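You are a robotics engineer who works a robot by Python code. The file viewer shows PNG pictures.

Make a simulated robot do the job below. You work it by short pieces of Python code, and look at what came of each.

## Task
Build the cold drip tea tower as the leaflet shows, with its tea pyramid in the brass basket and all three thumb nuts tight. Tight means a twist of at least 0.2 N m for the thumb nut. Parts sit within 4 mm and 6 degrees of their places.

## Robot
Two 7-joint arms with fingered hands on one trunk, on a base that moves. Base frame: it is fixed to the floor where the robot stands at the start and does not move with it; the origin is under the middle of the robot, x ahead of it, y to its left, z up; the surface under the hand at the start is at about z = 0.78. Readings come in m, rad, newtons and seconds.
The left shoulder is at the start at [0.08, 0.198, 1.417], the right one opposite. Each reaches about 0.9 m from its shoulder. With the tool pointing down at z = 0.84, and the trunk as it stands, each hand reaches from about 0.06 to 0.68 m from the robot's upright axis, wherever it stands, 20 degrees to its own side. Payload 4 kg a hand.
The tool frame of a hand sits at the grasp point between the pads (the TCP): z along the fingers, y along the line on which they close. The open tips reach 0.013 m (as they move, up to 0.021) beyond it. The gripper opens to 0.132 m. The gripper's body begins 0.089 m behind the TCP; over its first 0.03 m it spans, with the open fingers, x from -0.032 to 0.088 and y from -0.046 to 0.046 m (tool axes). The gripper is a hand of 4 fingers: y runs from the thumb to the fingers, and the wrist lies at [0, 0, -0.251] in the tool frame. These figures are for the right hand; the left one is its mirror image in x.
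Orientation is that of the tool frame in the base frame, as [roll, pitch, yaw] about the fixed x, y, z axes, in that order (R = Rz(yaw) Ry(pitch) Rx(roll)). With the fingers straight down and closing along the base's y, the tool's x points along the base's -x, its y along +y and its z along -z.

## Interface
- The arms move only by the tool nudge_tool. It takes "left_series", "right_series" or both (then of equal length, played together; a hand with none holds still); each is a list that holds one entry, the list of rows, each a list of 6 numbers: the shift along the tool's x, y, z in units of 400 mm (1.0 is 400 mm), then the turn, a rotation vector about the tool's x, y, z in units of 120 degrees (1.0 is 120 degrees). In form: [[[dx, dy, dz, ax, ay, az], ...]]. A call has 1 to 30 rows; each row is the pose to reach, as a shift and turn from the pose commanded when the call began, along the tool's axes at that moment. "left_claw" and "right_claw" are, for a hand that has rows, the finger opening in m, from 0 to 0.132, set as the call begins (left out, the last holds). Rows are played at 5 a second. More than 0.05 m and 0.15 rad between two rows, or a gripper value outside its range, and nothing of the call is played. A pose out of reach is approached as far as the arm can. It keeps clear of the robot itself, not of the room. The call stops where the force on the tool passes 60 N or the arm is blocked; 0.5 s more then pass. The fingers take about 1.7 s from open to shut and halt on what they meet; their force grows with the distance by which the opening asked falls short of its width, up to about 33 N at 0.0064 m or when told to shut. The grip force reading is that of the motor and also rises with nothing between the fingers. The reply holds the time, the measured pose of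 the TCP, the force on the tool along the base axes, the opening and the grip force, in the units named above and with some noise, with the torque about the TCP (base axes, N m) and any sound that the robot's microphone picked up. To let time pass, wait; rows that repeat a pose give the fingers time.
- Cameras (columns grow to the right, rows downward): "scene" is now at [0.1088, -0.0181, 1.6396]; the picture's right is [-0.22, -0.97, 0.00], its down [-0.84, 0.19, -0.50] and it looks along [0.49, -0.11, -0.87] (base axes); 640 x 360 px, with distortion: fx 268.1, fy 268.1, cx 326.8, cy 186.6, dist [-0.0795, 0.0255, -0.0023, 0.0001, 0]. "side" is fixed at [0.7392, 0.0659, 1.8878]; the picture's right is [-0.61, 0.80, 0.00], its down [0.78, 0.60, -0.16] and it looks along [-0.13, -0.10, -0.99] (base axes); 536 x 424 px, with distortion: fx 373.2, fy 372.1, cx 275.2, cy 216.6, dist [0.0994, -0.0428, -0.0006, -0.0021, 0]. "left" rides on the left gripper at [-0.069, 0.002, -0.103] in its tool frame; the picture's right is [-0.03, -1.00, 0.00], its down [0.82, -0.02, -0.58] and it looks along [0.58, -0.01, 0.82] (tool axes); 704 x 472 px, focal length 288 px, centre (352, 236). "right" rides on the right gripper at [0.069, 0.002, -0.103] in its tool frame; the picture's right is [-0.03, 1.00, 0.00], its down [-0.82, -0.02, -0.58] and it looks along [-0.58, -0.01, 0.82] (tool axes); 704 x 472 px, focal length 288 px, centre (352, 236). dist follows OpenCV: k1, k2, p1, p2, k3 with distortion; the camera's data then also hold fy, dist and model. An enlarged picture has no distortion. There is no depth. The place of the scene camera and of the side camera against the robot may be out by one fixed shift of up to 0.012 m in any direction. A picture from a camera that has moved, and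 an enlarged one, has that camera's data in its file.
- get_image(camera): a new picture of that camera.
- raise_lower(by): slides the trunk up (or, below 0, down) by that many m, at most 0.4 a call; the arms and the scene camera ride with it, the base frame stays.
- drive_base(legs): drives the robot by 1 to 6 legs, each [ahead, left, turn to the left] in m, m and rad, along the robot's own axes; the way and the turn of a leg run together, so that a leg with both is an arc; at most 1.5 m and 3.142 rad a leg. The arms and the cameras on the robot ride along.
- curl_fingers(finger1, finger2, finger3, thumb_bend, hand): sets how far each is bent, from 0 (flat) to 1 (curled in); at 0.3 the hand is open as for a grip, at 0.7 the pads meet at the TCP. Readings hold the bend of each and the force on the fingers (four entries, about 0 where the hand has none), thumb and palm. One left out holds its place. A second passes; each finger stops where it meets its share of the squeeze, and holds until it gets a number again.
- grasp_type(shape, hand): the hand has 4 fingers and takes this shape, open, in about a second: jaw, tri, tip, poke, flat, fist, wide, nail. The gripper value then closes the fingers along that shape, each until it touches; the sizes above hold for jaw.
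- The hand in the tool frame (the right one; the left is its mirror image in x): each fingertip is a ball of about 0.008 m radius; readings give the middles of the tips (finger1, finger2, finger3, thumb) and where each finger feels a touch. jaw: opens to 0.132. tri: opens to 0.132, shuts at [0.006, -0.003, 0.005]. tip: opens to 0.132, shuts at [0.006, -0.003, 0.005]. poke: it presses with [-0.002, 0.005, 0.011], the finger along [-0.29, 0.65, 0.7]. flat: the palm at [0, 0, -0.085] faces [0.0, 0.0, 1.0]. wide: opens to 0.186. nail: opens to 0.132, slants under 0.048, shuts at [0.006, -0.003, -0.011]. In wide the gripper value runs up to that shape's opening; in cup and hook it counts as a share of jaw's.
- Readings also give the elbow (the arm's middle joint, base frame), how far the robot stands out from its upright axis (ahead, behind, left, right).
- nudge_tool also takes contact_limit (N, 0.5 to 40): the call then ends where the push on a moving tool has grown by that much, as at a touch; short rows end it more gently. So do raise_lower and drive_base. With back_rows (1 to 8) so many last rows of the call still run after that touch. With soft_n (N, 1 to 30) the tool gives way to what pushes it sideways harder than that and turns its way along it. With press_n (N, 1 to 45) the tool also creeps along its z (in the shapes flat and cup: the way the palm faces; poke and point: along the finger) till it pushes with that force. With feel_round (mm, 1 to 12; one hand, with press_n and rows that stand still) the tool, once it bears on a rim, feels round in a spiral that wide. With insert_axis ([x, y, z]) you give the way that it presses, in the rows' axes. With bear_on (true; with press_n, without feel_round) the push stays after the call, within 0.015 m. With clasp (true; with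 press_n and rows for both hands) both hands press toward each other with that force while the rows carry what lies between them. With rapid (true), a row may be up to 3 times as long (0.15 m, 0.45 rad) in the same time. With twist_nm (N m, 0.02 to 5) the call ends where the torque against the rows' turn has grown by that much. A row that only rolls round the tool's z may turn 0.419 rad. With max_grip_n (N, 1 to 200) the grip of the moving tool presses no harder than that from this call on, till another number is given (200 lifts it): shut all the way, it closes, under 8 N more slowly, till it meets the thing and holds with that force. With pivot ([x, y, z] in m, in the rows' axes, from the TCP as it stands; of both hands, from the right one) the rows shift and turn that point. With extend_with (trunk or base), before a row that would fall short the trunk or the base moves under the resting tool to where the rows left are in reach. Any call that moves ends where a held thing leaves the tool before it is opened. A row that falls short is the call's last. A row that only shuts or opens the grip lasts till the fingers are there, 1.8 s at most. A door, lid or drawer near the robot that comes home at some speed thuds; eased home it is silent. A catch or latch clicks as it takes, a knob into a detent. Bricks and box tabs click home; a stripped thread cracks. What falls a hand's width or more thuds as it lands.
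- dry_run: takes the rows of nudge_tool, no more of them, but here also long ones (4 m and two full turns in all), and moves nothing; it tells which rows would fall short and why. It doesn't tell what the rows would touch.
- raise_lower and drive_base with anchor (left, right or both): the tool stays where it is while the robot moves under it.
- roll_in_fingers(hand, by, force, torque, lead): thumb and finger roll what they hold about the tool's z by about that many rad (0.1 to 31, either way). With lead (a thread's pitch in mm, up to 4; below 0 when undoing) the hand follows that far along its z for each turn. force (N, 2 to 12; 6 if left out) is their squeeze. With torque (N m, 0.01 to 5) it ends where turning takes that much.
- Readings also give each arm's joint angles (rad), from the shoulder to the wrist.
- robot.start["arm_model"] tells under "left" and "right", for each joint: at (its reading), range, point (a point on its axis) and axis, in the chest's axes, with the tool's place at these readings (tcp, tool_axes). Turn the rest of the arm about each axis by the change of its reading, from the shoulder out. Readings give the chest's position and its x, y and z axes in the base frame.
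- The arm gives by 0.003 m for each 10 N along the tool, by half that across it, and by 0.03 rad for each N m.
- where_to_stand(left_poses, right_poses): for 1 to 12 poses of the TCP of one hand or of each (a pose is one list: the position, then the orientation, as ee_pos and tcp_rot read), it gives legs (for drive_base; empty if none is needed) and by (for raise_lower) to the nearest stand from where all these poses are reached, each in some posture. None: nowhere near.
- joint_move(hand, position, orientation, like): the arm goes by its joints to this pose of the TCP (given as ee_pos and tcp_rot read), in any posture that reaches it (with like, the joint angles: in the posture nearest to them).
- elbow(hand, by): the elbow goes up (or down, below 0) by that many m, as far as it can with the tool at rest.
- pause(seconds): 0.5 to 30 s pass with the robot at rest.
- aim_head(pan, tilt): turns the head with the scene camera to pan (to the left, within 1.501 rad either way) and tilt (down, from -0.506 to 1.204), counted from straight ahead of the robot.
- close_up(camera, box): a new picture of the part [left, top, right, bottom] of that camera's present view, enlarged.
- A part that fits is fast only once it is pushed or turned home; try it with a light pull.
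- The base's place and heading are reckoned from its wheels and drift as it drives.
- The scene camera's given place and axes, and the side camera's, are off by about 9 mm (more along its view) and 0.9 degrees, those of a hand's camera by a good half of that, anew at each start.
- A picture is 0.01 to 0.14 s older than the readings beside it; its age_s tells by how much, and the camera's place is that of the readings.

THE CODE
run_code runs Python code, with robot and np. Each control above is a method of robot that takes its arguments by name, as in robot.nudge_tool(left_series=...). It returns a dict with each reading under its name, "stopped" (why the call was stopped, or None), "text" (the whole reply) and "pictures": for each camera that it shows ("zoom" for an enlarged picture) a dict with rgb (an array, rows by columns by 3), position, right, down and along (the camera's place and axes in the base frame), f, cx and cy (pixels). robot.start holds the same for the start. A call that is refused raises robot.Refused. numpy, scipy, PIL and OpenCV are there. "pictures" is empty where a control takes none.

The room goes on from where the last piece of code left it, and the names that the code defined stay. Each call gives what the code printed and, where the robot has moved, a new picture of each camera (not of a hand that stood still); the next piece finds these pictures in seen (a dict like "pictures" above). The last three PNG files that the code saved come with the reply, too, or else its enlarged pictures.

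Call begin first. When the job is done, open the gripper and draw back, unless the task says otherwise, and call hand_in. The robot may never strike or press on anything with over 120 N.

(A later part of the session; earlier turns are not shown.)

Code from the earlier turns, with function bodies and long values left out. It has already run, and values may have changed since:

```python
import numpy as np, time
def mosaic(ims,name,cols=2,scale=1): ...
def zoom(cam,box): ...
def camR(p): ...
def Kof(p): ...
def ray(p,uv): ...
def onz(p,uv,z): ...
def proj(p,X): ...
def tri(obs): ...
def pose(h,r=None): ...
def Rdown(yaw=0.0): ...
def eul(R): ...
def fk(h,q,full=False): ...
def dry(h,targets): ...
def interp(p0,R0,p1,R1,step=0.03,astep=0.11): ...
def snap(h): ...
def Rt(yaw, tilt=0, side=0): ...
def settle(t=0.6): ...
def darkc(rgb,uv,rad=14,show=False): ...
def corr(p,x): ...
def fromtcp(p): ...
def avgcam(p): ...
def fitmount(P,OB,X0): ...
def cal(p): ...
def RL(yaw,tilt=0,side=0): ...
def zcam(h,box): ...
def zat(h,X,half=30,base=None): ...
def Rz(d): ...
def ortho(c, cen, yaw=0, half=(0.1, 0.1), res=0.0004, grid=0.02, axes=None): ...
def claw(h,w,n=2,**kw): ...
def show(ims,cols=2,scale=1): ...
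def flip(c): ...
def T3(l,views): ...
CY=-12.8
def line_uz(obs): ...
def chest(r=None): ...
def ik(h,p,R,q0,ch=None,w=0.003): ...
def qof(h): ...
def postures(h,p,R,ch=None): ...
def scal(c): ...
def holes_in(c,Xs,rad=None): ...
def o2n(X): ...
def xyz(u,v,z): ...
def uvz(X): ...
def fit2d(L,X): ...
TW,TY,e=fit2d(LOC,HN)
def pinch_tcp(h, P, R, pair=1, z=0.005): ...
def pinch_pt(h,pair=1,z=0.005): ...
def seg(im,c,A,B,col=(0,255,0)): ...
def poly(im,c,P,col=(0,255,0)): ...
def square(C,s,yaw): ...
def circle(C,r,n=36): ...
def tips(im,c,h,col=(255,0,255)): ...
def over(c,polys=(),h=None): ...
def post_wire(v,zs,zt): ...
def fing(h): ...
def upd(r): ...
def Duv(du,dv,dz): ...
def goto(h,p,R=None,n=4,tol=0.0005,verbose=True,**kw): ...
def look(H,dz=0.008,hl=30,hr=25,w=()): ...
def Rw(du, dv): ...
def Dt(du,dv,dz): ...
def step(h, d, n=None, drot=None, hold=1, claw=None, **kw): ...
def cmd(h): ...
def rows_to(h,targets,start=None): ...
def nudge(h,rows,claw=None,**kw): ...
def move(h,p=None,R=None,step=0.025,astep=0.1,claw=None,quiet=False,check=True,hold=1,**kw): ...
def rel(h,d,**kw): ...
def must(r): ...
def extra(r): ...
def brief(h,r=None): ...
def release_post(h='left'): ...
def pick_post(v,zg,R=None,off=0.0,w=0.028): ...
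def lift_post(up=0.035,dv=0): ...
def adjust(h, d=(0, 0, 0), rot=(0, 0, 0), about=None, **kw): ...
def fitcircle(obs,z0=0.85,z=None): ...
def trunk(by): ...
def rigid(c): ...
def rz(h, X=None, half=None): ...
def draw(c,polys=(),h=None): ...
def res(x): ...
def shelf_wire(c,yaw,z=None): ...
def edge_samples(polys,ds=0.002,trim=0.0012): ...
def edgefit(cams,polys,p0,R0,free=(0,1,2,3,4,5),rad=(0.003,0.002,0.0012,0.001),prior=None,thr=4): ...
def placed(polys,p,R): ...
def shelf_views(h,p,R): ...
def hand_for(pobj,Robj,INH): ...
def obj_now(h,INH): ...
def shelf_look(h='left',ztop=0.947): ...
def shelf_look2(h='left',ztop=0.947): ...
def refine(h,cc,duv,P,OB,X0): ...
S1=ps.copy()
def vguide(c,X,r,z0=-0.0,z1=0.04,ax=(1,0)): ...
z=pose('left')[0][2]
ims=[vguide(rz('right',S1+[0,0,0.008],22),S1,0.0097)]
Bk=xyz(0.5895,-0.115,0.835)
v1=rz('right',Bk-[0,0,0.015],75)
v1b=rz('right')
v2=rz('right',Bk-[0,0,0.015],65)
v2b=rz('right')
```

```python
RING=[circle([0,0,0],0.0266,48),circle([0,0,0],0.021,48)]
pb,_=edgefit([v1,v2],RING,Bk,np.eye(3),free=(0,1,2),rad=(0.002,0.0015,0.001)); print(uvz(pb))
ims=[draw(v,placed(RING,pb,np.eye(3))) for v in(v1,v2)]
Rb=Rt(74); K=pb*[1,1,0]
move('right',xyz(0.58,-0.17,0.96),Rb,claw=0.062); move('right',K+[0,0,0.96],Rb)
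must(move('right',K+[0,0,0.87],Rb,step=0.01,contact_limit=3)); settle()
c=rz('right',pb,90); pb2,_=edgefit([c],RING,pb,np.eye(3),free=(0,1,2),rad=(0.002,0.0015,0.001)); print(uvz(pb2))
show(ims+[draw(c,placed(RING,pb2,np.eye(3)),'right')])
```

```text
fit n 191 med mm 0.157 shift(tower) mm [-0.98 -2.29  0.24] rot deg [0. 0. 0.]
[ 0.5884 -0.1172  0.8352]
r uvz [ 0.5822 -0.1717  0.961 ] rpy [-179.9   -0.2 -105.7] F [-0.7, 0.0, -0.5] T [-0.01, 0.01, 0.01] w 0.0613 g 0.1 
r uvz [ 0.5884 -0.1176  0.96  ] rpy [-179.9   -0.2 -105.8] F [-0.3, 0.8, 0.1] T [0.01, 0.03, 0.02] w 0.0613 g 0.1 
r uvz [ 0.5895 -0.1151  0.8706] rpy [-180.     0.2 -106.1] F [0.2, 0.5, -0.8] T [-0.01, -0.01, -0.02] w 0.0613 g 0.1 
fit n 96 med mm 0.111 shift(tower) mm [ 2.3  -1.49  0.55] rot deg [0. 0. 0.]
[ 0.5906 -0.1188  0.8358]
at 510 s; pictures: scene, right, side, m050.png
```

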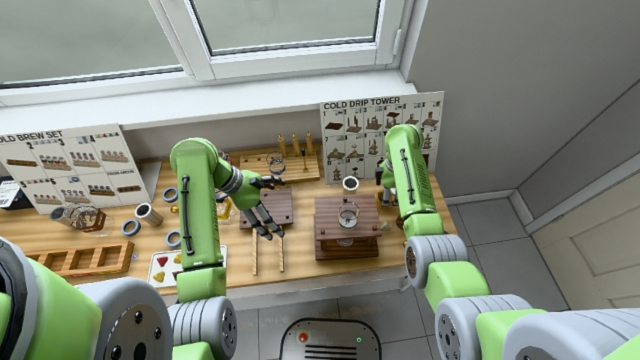

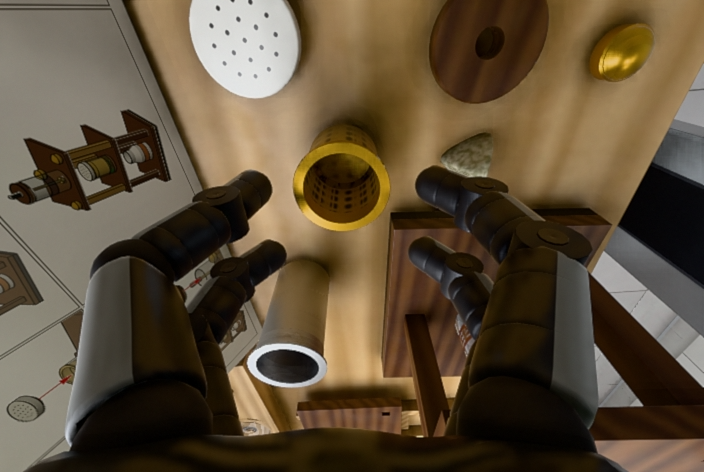

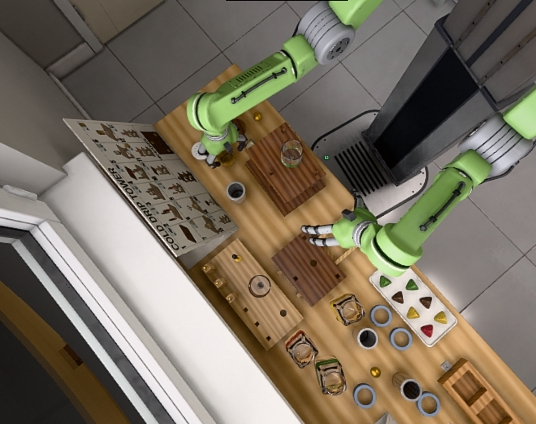

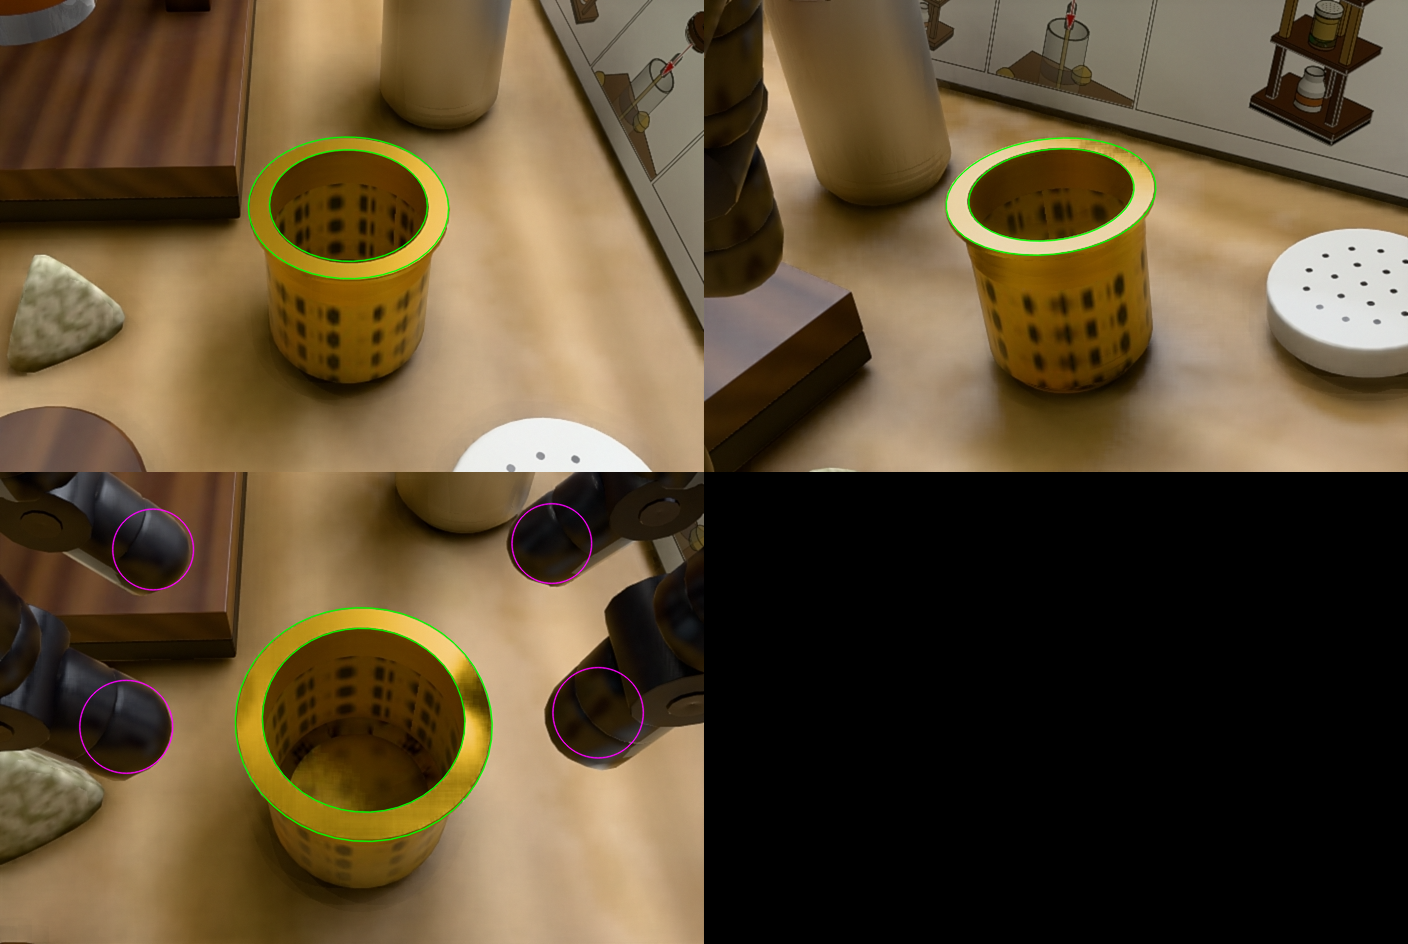

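```python
K=pb2*[1,1,0]
must(move('right',K+[0,0,0.8387],Rb,step=0.005,contact_limit=3))
claw('right',0.02,8,max_grip_n=12); fing('right'); brief('right')
rel('right',[0,0,0.02],step=0.004); fing('right')
p,R=cmd('right'); c=rz('right',p,90); pb3,Rb3=edgefit([c],RING,p-[0,0,0.003],np.eye(3),free=(0,1,2,3,4),rad=(0.002,0.0015,0.001))
show([draw(c,placed(RING,pb3,Rb3),'right')],1)
```

```text
r uvz [ 0.5906 -0.119   0.8395] rpy [-180.     0.2 -105.9] F [-0.9, -0.4, -1.1] T [-0.02, -0.05, 0.0] w 0.0613 g 0.1 
   w 0.032 g 11.9 ff [23.5, 16.6, 22.0, 0.1, 16.8, 0.0] tips [[0.0179, 0.0205, 0.0038], [-0.0186, 0.0202, 0.0032], [-0.0177, -0.0207, 0.0044], [0.0191, -0.0199, 0.0032]] [('right_touch', [[0.0164, 0.0211, 0.011], [-0.016, 0.0203, 0.0112], [-0.015, -0.0213, 0.0107], [0.0158, -0.0209, 0.0111]])]
r uvz [ 0.5923 -0.1181  0.844 ] rpy [-179.7    0.1 -106.1] F [-1.4, 1.2, 8.4] T [-0.09, -0.05, 0.02] w 0.032 g 11.9 
r uvz [ 0.5895 -0.1189  0.8592] rpy [ 180.     0.2 -106.1] F [-0.5, 0.5, -0.5] T [0.01, 0.01, 0.01] w 0.0319 g 11.5 
   w 0.0319 g 11.5 ff [22.6, 17.1, 22.6, 0.0, 16.0, 0.1] tips [[0.0179, 0.0205, 0.0038], [-0.0186, 0.0202, 0.0032], [-0.0177, -0.0207, 0.0044], [0.0184, -0.0208, 0.0039]] [('right_touch', [[0.0158, 0.0214, 0.0104], [-0.0166, 0.0201, 0.0109], [-0.0162, -0.0213, 0.0099], [0.0167, -0.0209, 0.0123]])]
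fit n 52 med mm 0.286 shift(tower) mm [ 0.12  4.52 -6.43] rot deg [1.15 0.62 0.  ]
at 516 s; pictures: scene, right, side, m051.png
```

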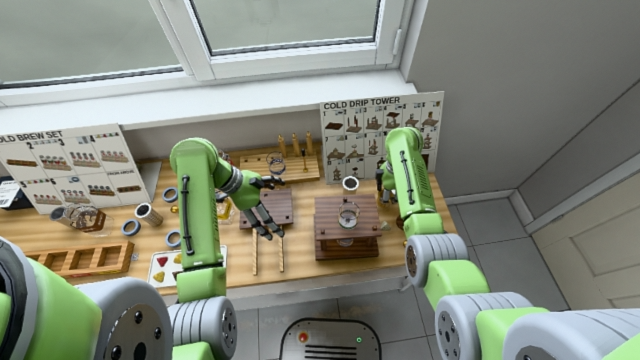

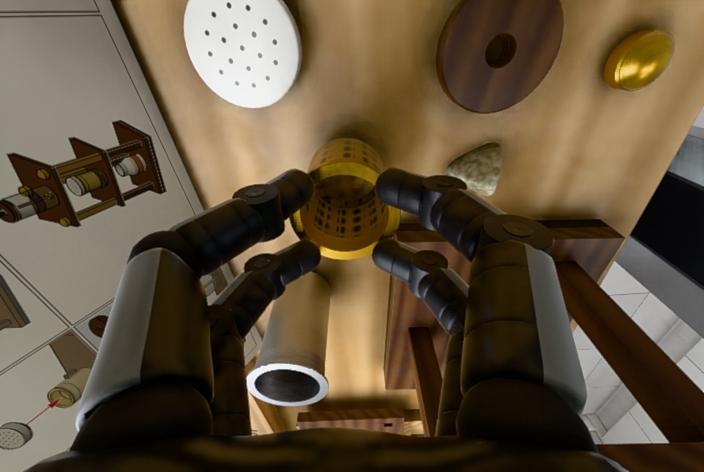

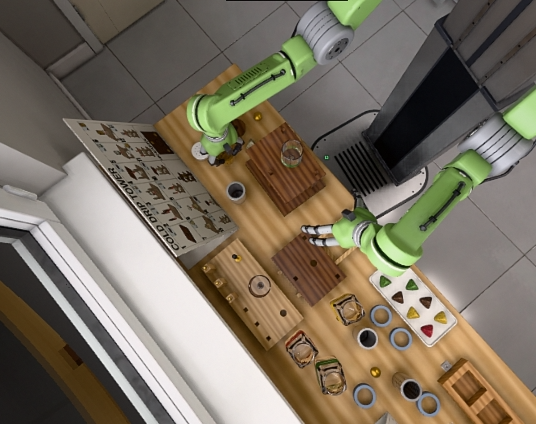

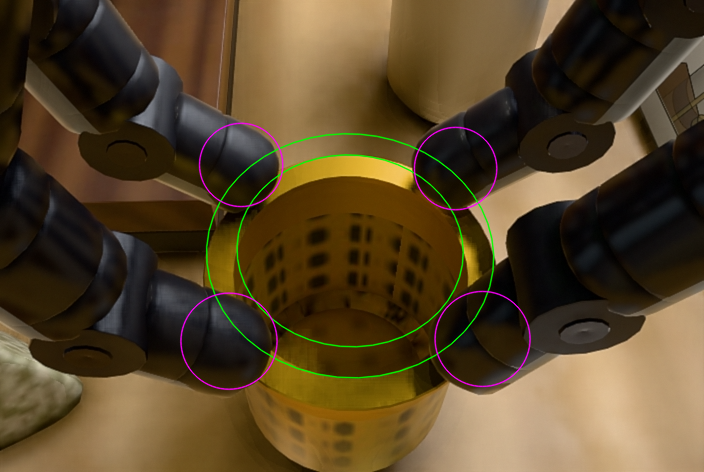

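```python
r=rel('right',[0,0,-0.02],step=0.002,contact_limit=3)
claw('right',0.062,8); brief('right')
move('right',K+[0,0,0.865],Rb,step=0.008); settle()
c=rz('right',pb2,90); pb3,_=edgefit([c],RING,pb2,np.eye(3),free=(0,1,2),rad=(0.003,0.002,0.001)); print(uvz(pb3)); ims=[draw(c,placed(RING,pb3,np.eye(3)),'right')]
K=pb3*[1,1,0]
must(move('right',K+[0,0,0.8325],Rb,step=0.005,contact_limit=3))
claw('right',0.022,8,max_grip_n=9); fing('right'); brief('right')
p,R=cmd('right'); ims.append(draw(rz('right',p,90),placed(RING,pb3,np.eye(3)),'right')); show(ims)
```

```text
r uvz [ 0.5916 -0.1189  0.8453] rpy [ 179.9    0.2 -106.1] F [-0.3, -0.8, 0.4] T [-0.02, 0.03, 0.01] w 0.0318 g 12.3 STOP stopped in row 11 (right hand): the force on the tool changed by as much as
r uvz [ 0.5908 -0.1197  0.844 ] rpy [ 180.     0.2 -106.1] F [-0.7, 0.0, -0.2] T [0.02, 0.0, 0.01] w 0.0624 g 0.0 
r uvz [ 0.5901 -0.118   0.8649] rpy [ 180.     0.2 -106.1] F [0.0, -0.6, 0.3] T [0.0, -0.02, -0.04] w 0.0623 g 0.1 
fit n 96 med mm 0.107 shift(tower) mm [-0.4  -2.51  0.2 ] rot deg [0. 0. 0.]
[ 0.59   -0.1213  0.836 ]
r uvz [ 0.5874 -0.1217  0.8331] rpy [ 180.     0.3 -106.1] F [-0.9, 0.1, -0.6] T [0.02, 0.0, -0.01] w 0.0623 g 0.0 
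   w 0.0317 g 9.2 ff [5.6, 6.7, 7.1, 0.1, 5.4, 0.0] tips [[0.0176, 0.0217, 0.0042], [-0.0177, 0.0229, 0.0047], [-0.0179, -0.0231, 0.0039], [0.019, -0.0209, 0.0039]] [('right_touch', [[0.0135, 0.0179, 0.0039], [-0.0148, 0.0191, 0.0022], [-0.0159, -0.0179, 0.0042], [0.0159, -0.0174, -0.0007]])]
r uvz [ 0.587  -0.1217  0.8328] rpy [ 180.     0.2 -106.1] F [-0.6, -0.3, 0.9] T [-0.01, 0.01, -0.02] w 0.0317 g 9.2
at 527 s; pictures: scene, right, side, m052.png
```

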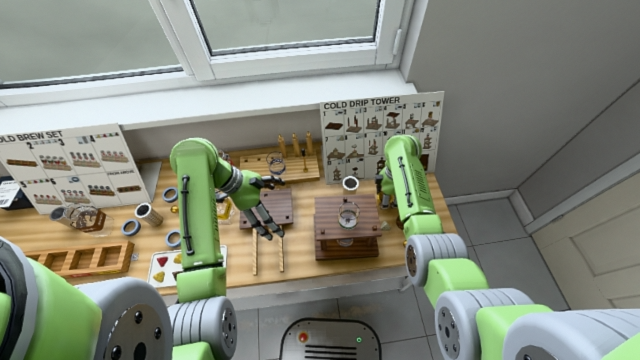

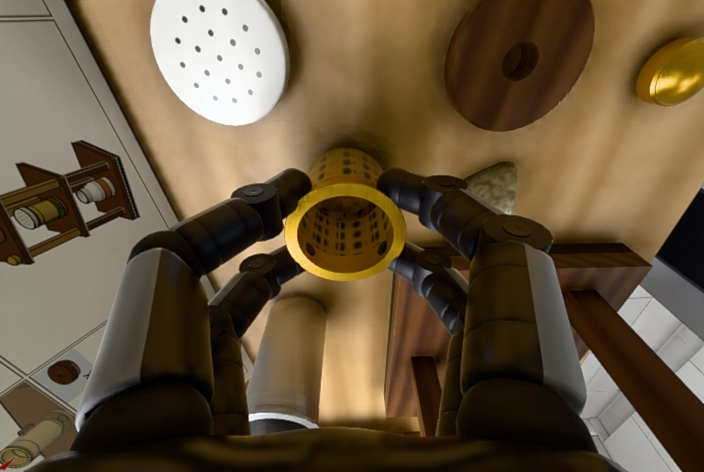

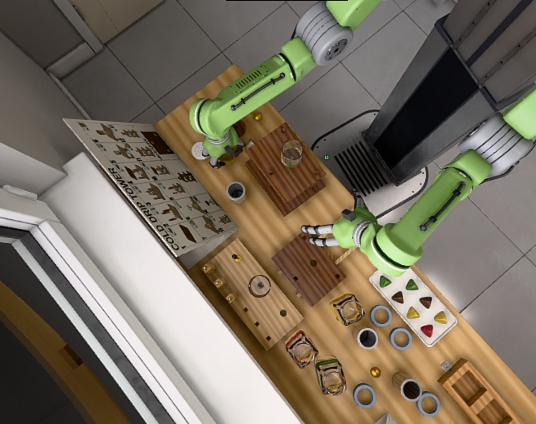

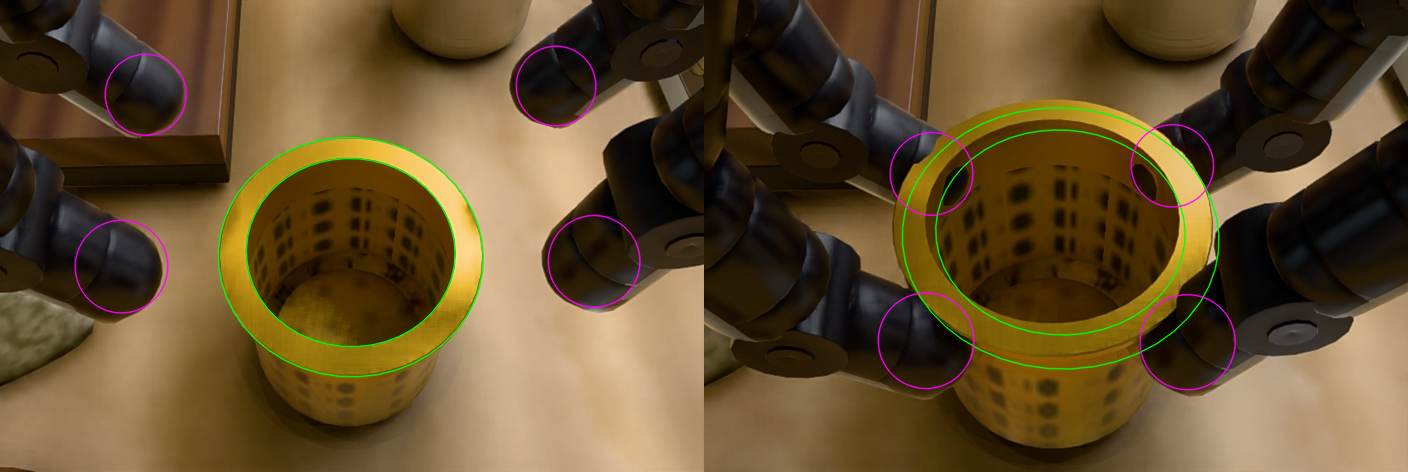

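```python
rel('right',[0,0,0.03],step=0.005); fing('right')
p,R=cmd('right'); c=rz('right',p,90); pb4,Rb4=edgefit([c],RING,p+[0,0,0.004],np.eye(3),free=(0,1,2,3,4),rad=(0.003,0.002,0.0015,0.001))
INH=(R.T@(pb4-p),R.T@Rb4); ims=[draw(c,placed(RING,pb4,Rb4))]
GL=S1+[0,0,0.0645]; cl=rz('left',GL-[0,0,0.01],50); GRING=[circle([0,0,0],0.0266,48)]
ims.append(draw(cl,placed(GRING,GL,np.eye(3))))
rel('right',Duv(0,-0.01,0.21),step=0.02)
print(dry('right',[hand_for(GL+[0,0,z],np.eye(3),INH) for z in(0.075,0.0)]))
move('right',*hand_for(GL+[0,0,0.075],np.eye(3),INH),step=0.02)
must(move('right',*hand_for(GL+[0,0,0.060],np.eye(3),INH),step=0.004,contact_limit=3)); settle()
ims+=[draw(rz('right',GL,60),placed(GRING,GL,np.eye(3))),draw(rz('left',GL,35),placed(GRING,GL,np.eye(3)))]; show(ims)
```

```text
r uvz [ 0.5893 -0.1201  0.8611] rpy [ 180.     0.2 -106.1] F [0.4, -0.1, 0.0] T [0.0, -0.02, -0.03] w 0.0317 g 8.7 
   w 0.0317 g 8.7 ff [5.6, 6.6, 7.1, 0.1, 5.3, 0.0] tips [[0.0176, 0.0217, 0.0042], [-0.0177, 0.0229, 0.0047], [-0.0179, -0.0231, 0.0039], [0.019, -0.0209, 0.0039]] [('right_touch', [[0.0144, 0.0185, 0.0046], [-0.0147, 0.0193, 0.003], [-0.0162, -0.018, 0.0042], [0.0158, -0.0175, -0.0006]])]
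fit n 93 med mm 0.112 shift(tower) mm [-0.62  0.44  2.2 ] rot deg [-1.55 -0.92  0.  ]
r uvz [ 0.5879 -0.1316  1.0732] rpy [-180.    -0.3 -106. ] F [-0.8, -0.1, -0.4] T [0.02, 0.0, 0.0] w 0.0317 g 9.5 
every row is in reach
r uvz [0.4718 0.0336 1.0683] rpy [ 179.2    1.3 -106.1] F [-0.2, -0.2, -0.1] T [-0.03, 0.0, -0.03] w 0.0321 g 8.6 
r uvz [0.4728 0.0343 1.0534] rpy [ 179.1    1.9 -106.1] F [0.0, 0.3, -1.0] T [0.0, -0.04, 0.01] w 0.0321 g 9.3
at 536 s; pictures: scene, right, side, m053.png
```

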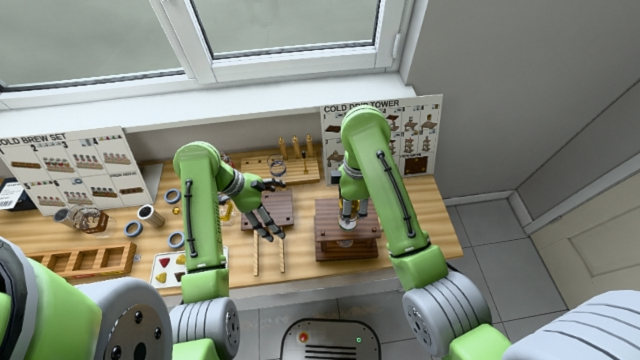

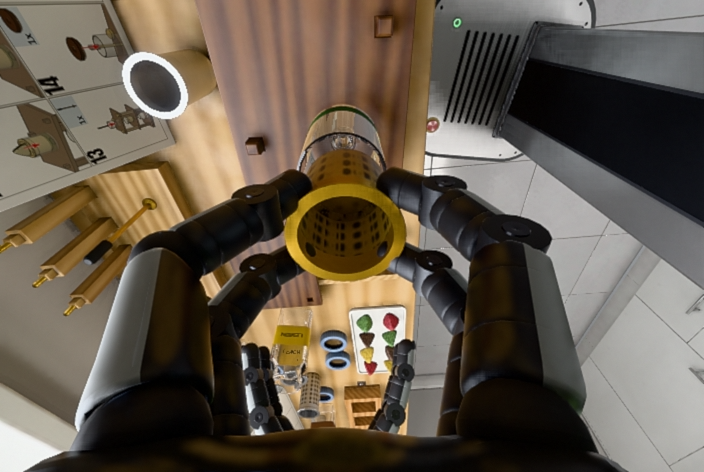

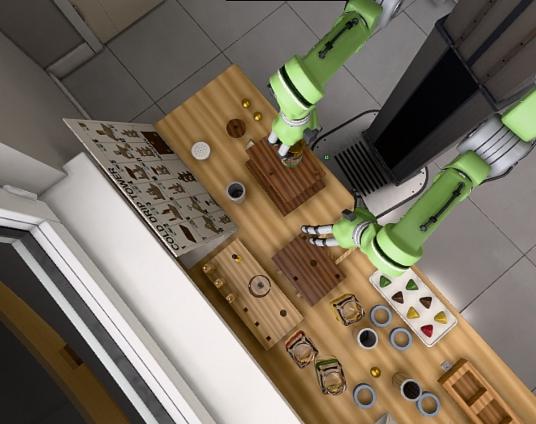

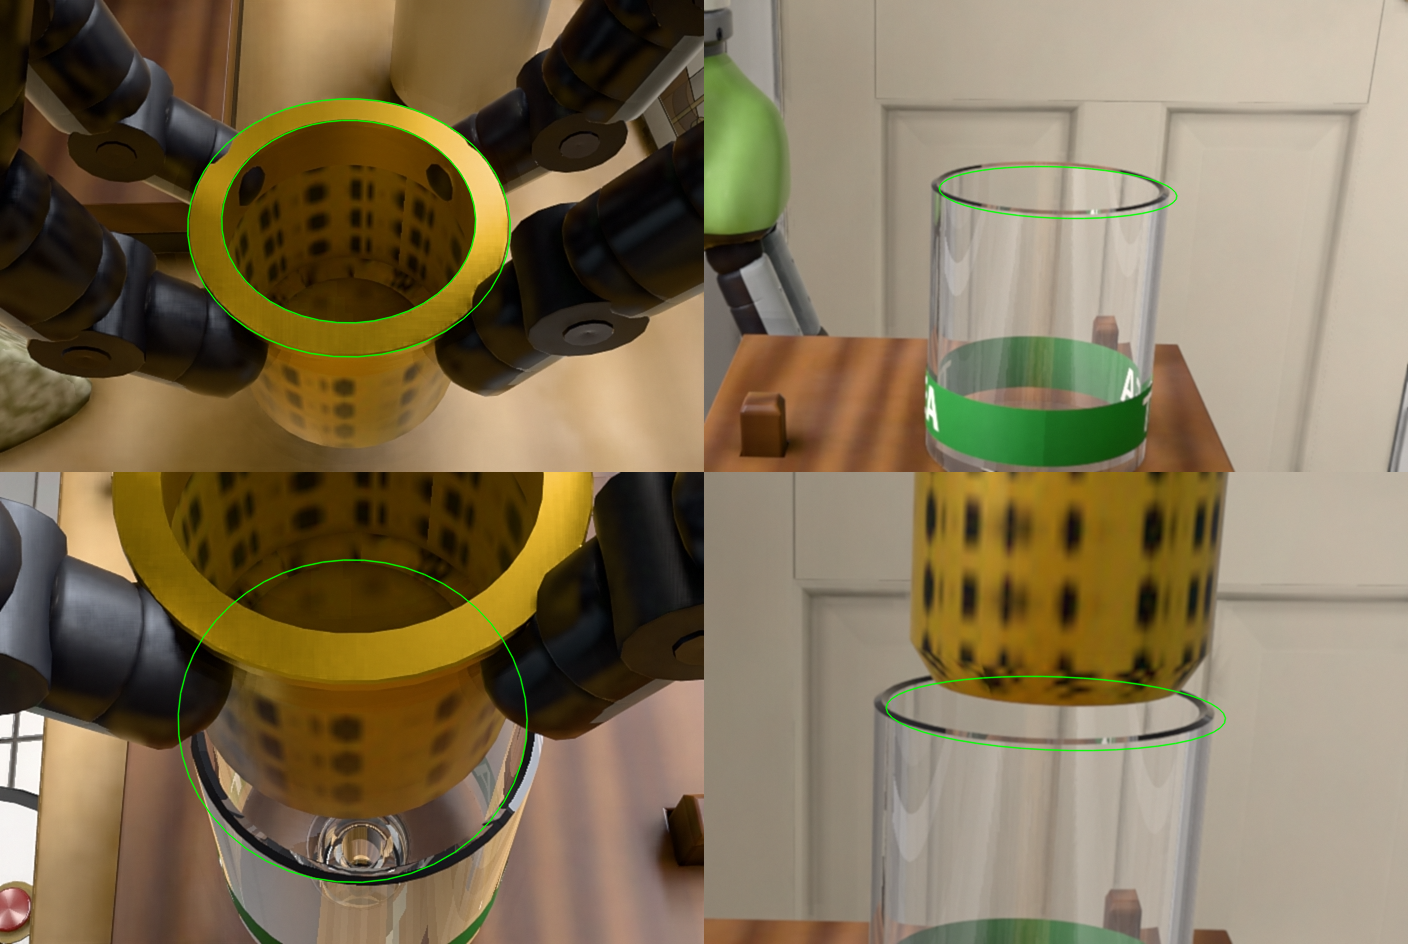

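```python
adjust('right',(2.3,-0.3,-3),hold=3); settle()
GL=GL+Dt(0.002,-0.0003,0); GR2=[circle([0,0,0],0.0266,48),circle([0,0,0],0.0247,48)]
c=rz('right',GL,55); pbk,Rbk=obj_now('right',INH)
show([draw(c,placed(GR2,GL,np.eye(3))+[circle(pbk-[0,0,0.049],0.0237)]),rz('left',GL,30)['rgb']])
print(Rz(TY).T@(pbk-GL)*1000)
```

```text
r uvz [0.4732 0.0347 1.0495] rpy [ 179.2    1.9 -106.1] F [0.3, -0.2, 0.6] T [-0.02, -0.01, 0.0] w 0.0319 g 9.1 
[ 0.4909  0.0922 57.0473]
at 537 s; pictures: scene, right, side, m054.png
```

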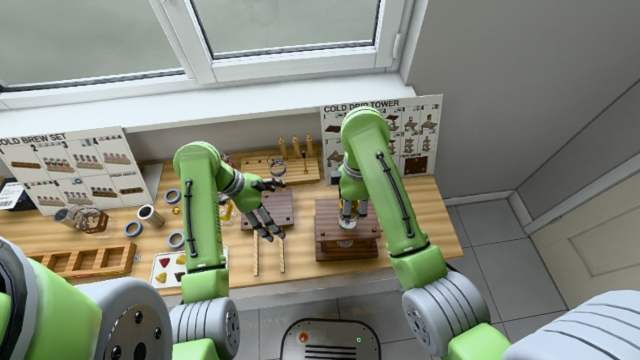

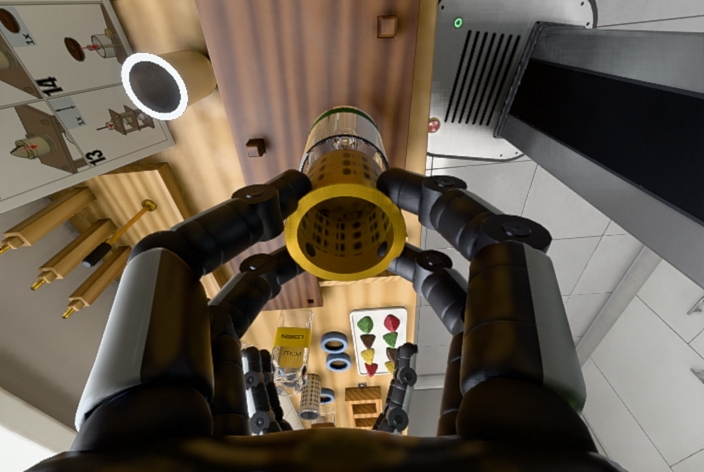

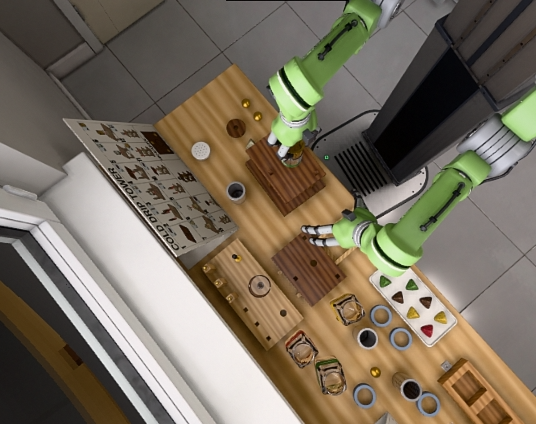

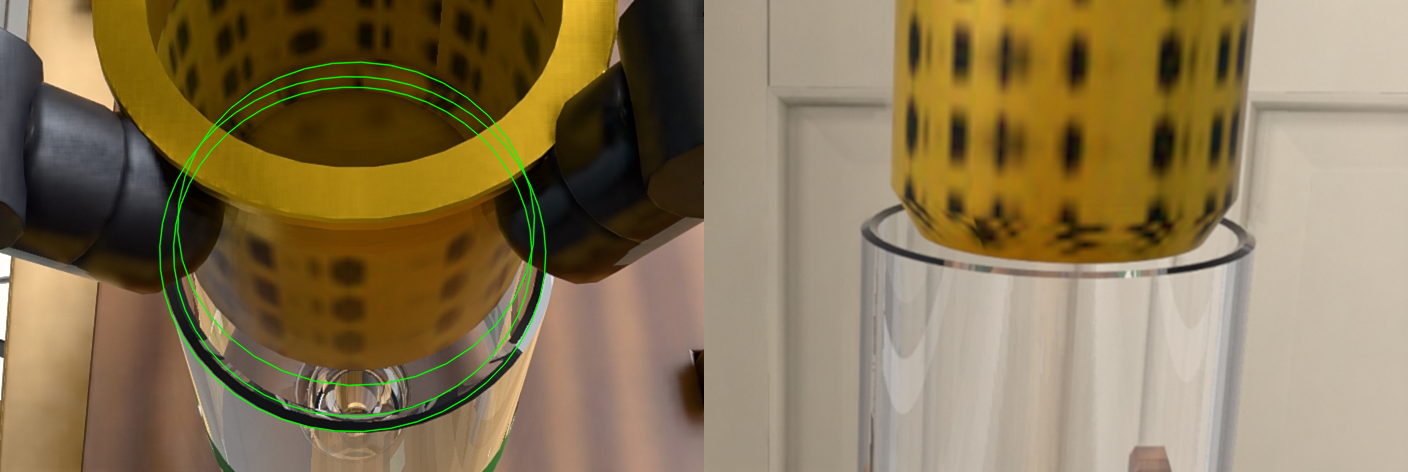

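```python
adjust('right',(0.4,0,0),(-1.3,0,0),pbk,hold=3)
c=rz('right',GL,55); ims=[draw(c,placed(GR2,GL,np.eye(3)))]
r=rel('right',[0,0,-0.046],step=0.0016,contact_limit=3); p,R=pose('right'); print('flange over rim',(p+R@INH[0])[2]-GL[2])
show(ims+[rz('left',GL,55)['rgb']])
```

```text
r uvz [0.4734 0.035  1.0495] rpy [ 179.     0.6 -106.2] F [0.2, 1.1, -0.1] T [-0.03, -0.03, 0.0] w 0.032 g 9.3 
r uvz [0.4752 0.0352 1.014 ] rpy [ 179.     0.6 -106.2] F [0.3, -0.4, -0.6] T [-0.01, -0.01, -0.01] w 0.032 g 8.7 STOP stopped in row 24 (right hand): the force on the tool changed by as much as
flange over rim 0.020750514314122448
at 544 s; pictures: scene, right, side, m055.png
```

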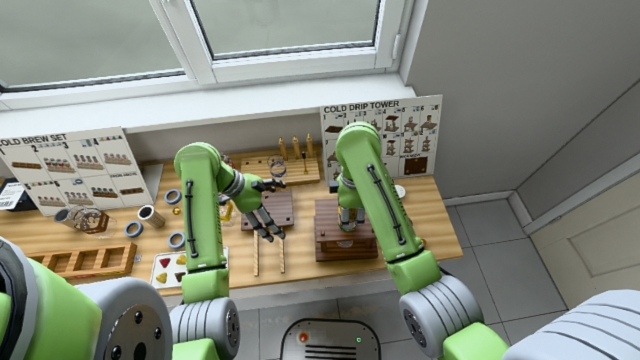

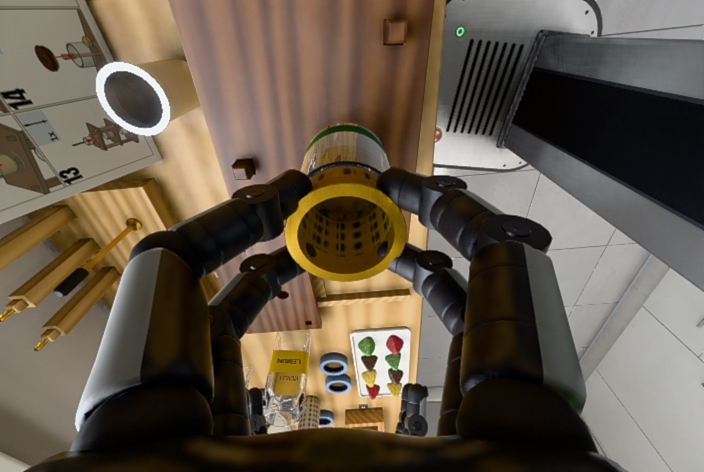

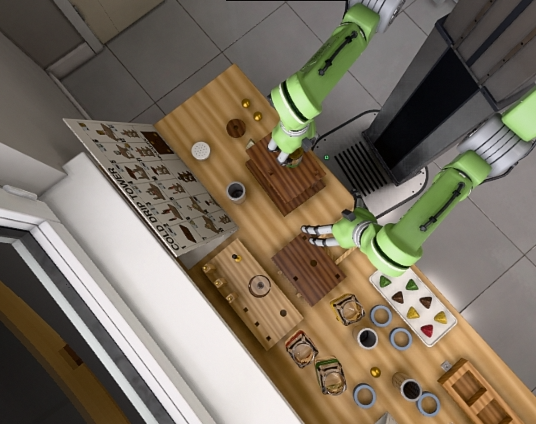

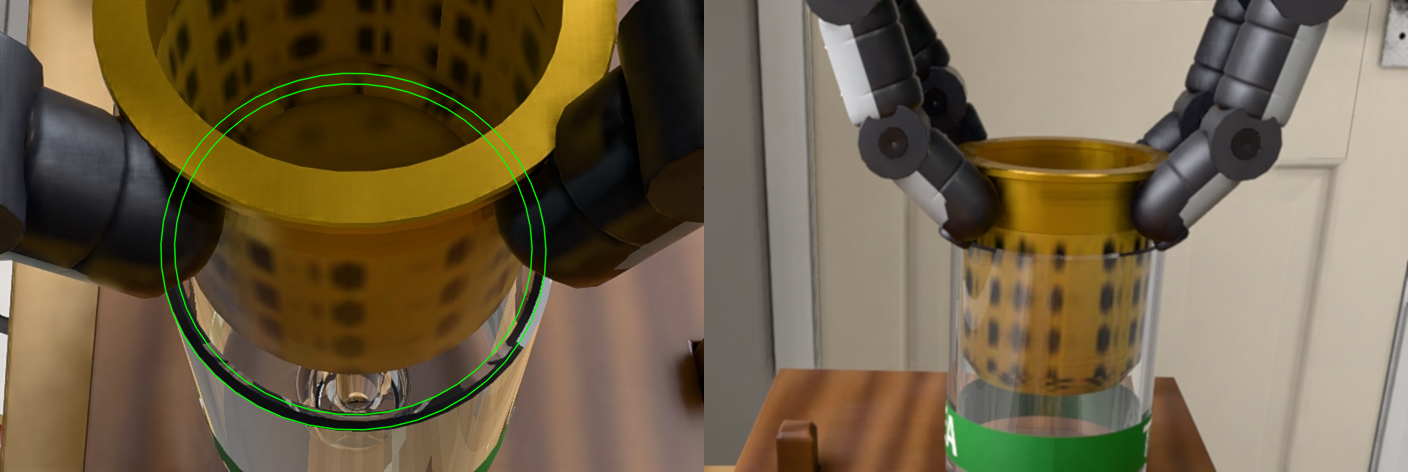

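```python
rel('right',[0,0,0.0012],quiet=True)
for w in (0.036,0.04,0.044,0.048,0.06):
    r=claw('right',w,2); extra(r)
ims=[rz('left',GL-[0,0,0.02],55)['rgb']]
must(rel('right',[0,0,0.035],step=0.006,contact_limit=3))
c=rz('right',GL,80); pb5,_=edgefit([c],RING,GL+[0,0,0.002],np.eye(3),free=(0,1,2),rad=(0.003,0.002,0.001)); ims.append(draw(c,placed(RING,pb5,np.eye(3))))
PYR=xyz(0.505,-0.108,0.79)
move('right',xyz(0.49,-0.15,1.05),Rt(74),claw=0.132); move('right',xyz(0.505,-0.19,0.92),Rt(74)); settle(); v1=rz('right',PYR,45)
move('right',xyz(0.47,-0.20,0.89),Rt(30,10)); settle(); v2=rz('right',PYR,45)
sd=scal(snap('side')); 
show(ims+[v1['rgb'],v2['rgb'],ortho(v1,PYR*[1,1,0]+[0,0,0.785],CY,(0.04,0.04),res=0.00018,grid=0.01),ortho(v2,PYR*[1,1,0]+[0,0,0.785],CY,(0.04,0.04),res=0.00018,grid=0.01)])
```

```text
r uvz [0.4745 0.0323 1.0507] rpy [ 179.     0.6 -106.2] F [0.1, 0.5, 0.8] T [0.0, -0.02, 0.03] w 0.0599 g 0.0 
fit n 96 med mm 0.107 shift(tower) mm [ 1.04 -0.16  3.83] rot deg [0. 0. 0.]
r uvz [ 0.4889 -0.153   1.051 ] rpy [-179.9    0.  -105.6] F [-0.1, 0.6, -0.4] T [0.01, 0.0, 0.02] w 0.1321 g 0.1 
r uvz [ 0.5064 -0.1906  0.9209] rpy [-179.9   -0.1 -106. ] F [0.1, 0.1, 0.8] T [-0.02, 0.03, 0.02] w 0.1321 g 0.1 
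r uvz [ 0.4699 -0.2004  0.8907] rpy [-179.9   10.2 -149.9] F [-1.1, -0.3, 0.2] T [0.0, 0.05, -0.02] w 0.1321 g 0.0
at 558 s; pictures: scene, right, side, m056.png
```

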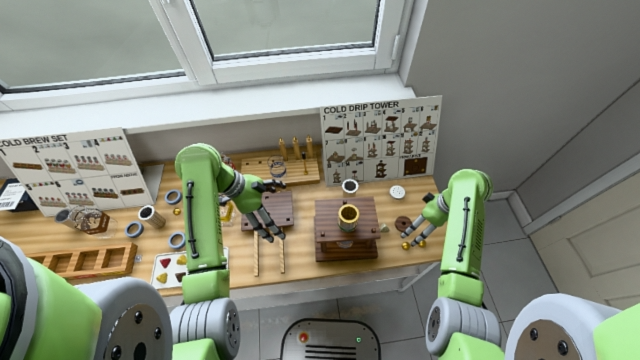

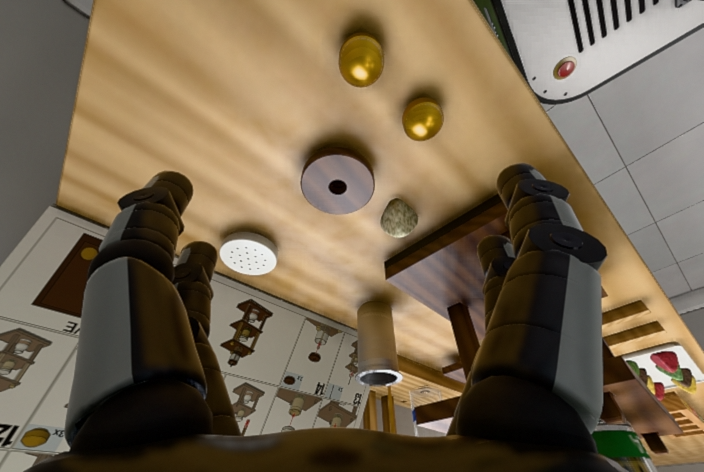

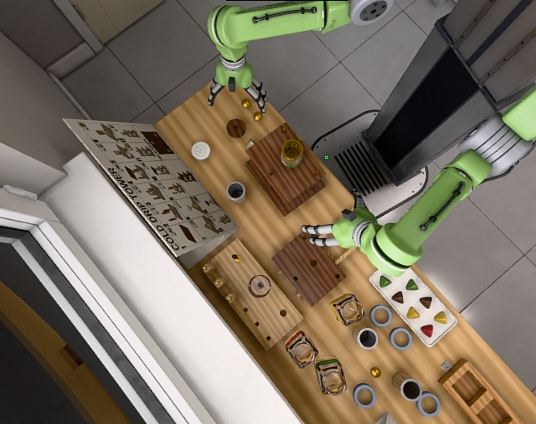

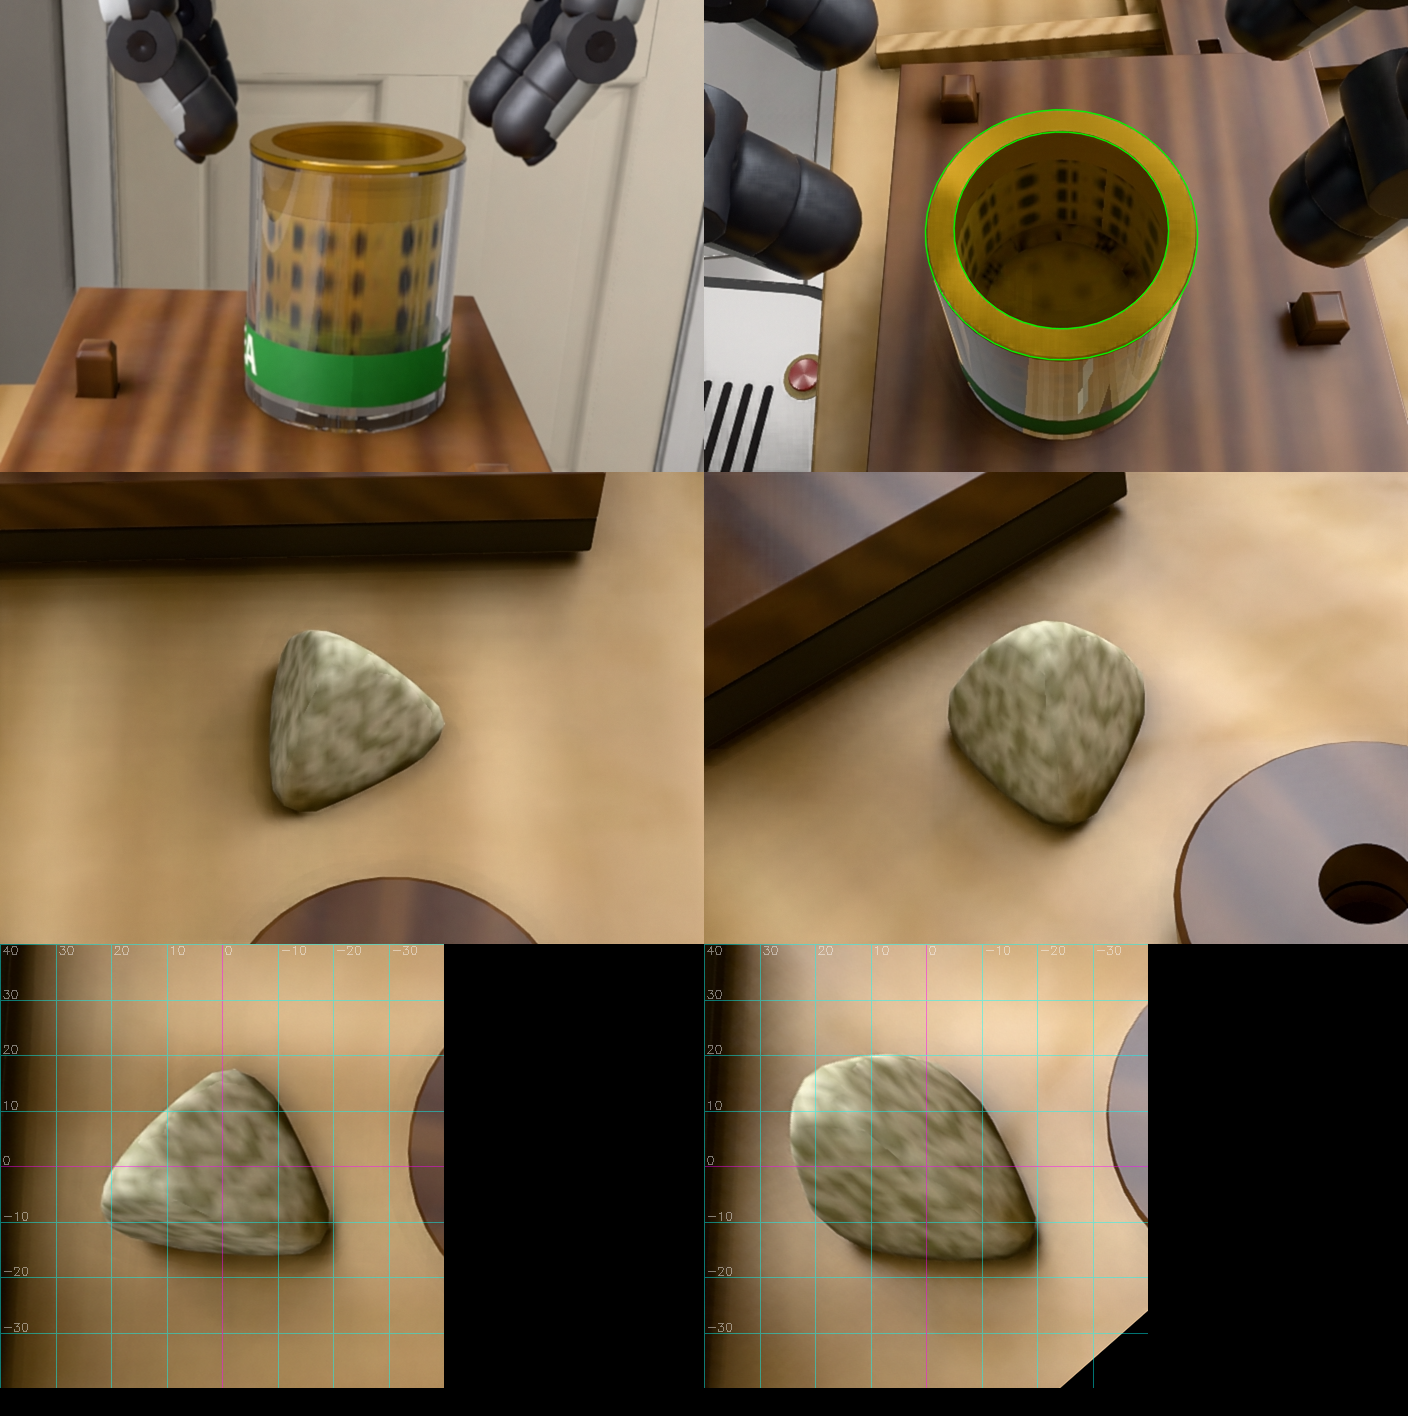

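```python
Ry=Rt(73,35); G=xyz(0.5058,-0.1098,0.7925)
print(dry('right',[(pinch_tcp('right',G+[0,0,z],Ry),Ry) for z in(0.05,0)]))
move('right',xyz(0.50,-0.19,0.90),Rt(73,20),claw=0.046)
move('right',pinch_tcp('right',G+Duv(0,-0.02,0.045),Ry),Ry,step=0.015); settle()
c=rz('right',G,70); ims=[draw(c,[circle(G,0.002)],'right'),ortho(c,PYR*[1,1,0]+[0,0,0.785],CY,(0.04,0.04),res=0.00018,grid=0.01)]
show(ims)
```

```text
every row is in reach
r uvz [ 0.4986 -0.1887  0.8984] rpy [-179.8   20.1 -106.7] F [-1.2, -0.1, -1.0] T [0.0, 0.02, 0.04] w 0.0433 g 0.0 
r uvz [ 0.5046 -0.1164  0.854 ] rpy [ 179.9   34.8 -107. ] F [-0.2, 0.0, -0.1] T [0.0, -0.01, 0.02] w 0.0451 g 0.0
at 562 s; pictures: scene, right, side, m057.png
```

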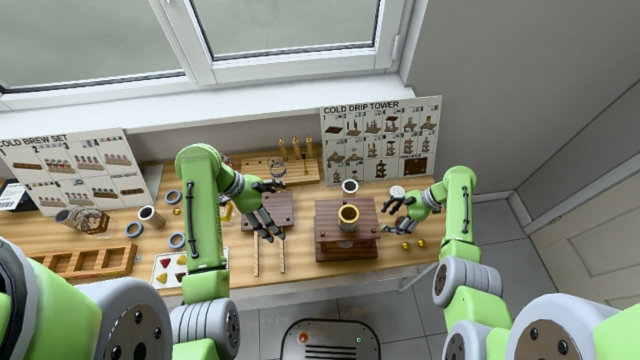

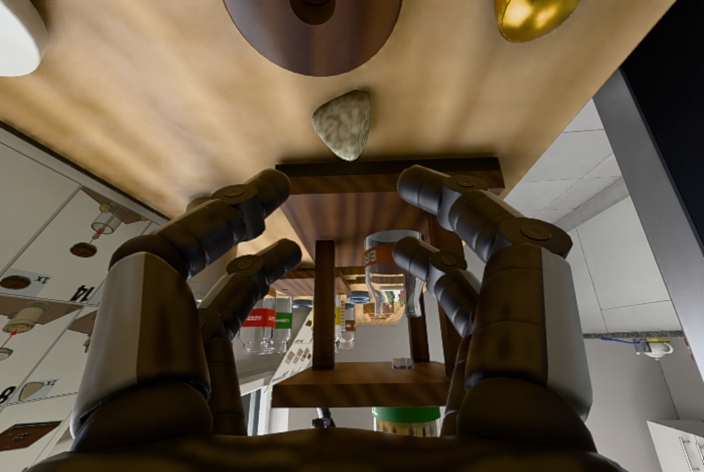

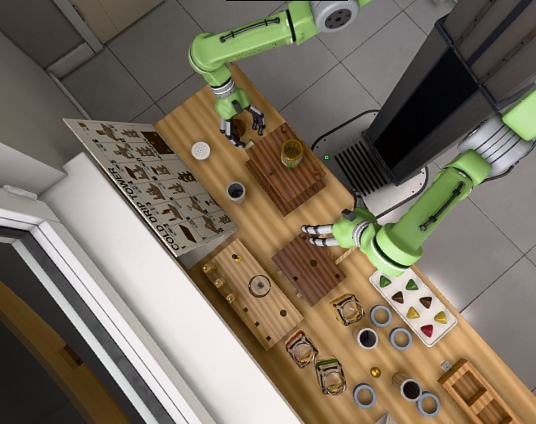

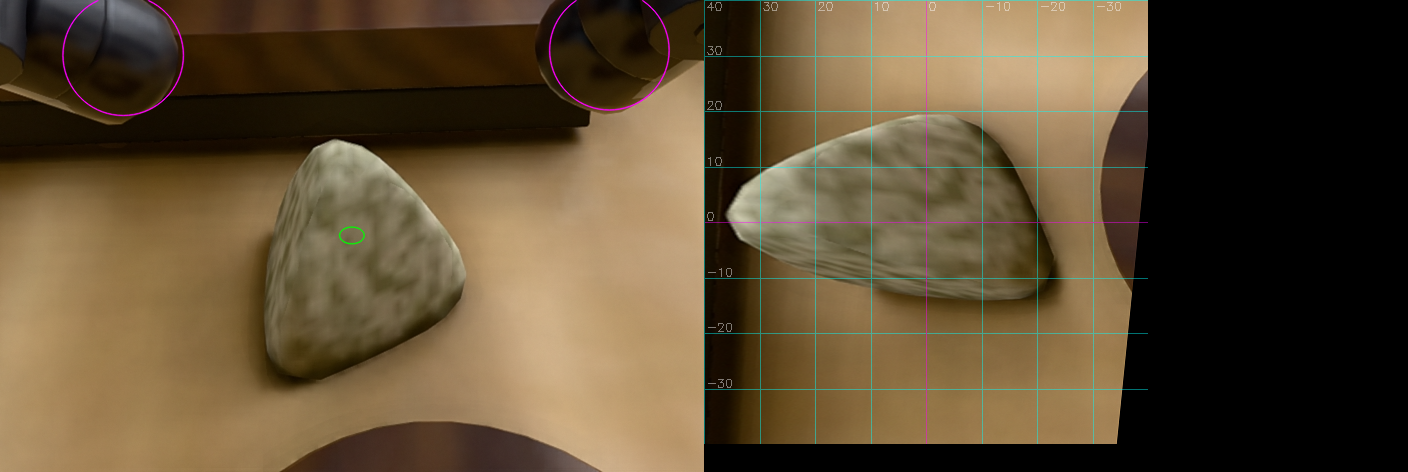

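```python
G=xyz(0.5078,-0.1112,0.7935)
move('right',pinch_tcp('right',G+Duv(0,0,0.025),Ry),Ry,step=0.008,contact_limit=3)
r=move('right',pinch_tcp('right',G,Ry),Ry,step=0.004,contact_limit=3); fing('right')
sc=snap('scene'); u,v=proj(sc,G); sd=scal(snap('side')); u2,v2=proj(sd,G)
show([draw(rz('right',G,80),[circle(G,0.002)],'right'),zoom('scene',[u-22,v-14,u+28,v+14])['rgb'],zoom('side',[u2-22,v2-18,u2+22,v2+18])['rgb']])
```

```text
r uvz [ 0.5095 -0.099   0.8335] rpy [ 180.    34.8 -107. ] F [0.2, 0.0, -0.9] T [0.01, 0.03, 0.01] w 0.0451 g 0.1 
r uvz [ 0.51   -0.1002  0.8063] rpy [ 179.9   34.8 -107. ] F [0.4, -0.1, -0.4] T [-0.03, 0.01, 0.04] w 0.0451 g 0.0 
   w 0.0451 g 0.0 ff [0.0, 0.0, 0.0, 0.0, 0.0, 0.0] tips [[0.0183, 0.0304, 0.0056], [-0.0185, 0.0302, 0.0051], [-0.0176, -0.0304, 0.0051], [0.0195, -0.0315, 0.0046]] []
at 565 s; pictures: scene, right, side, m058.png
```

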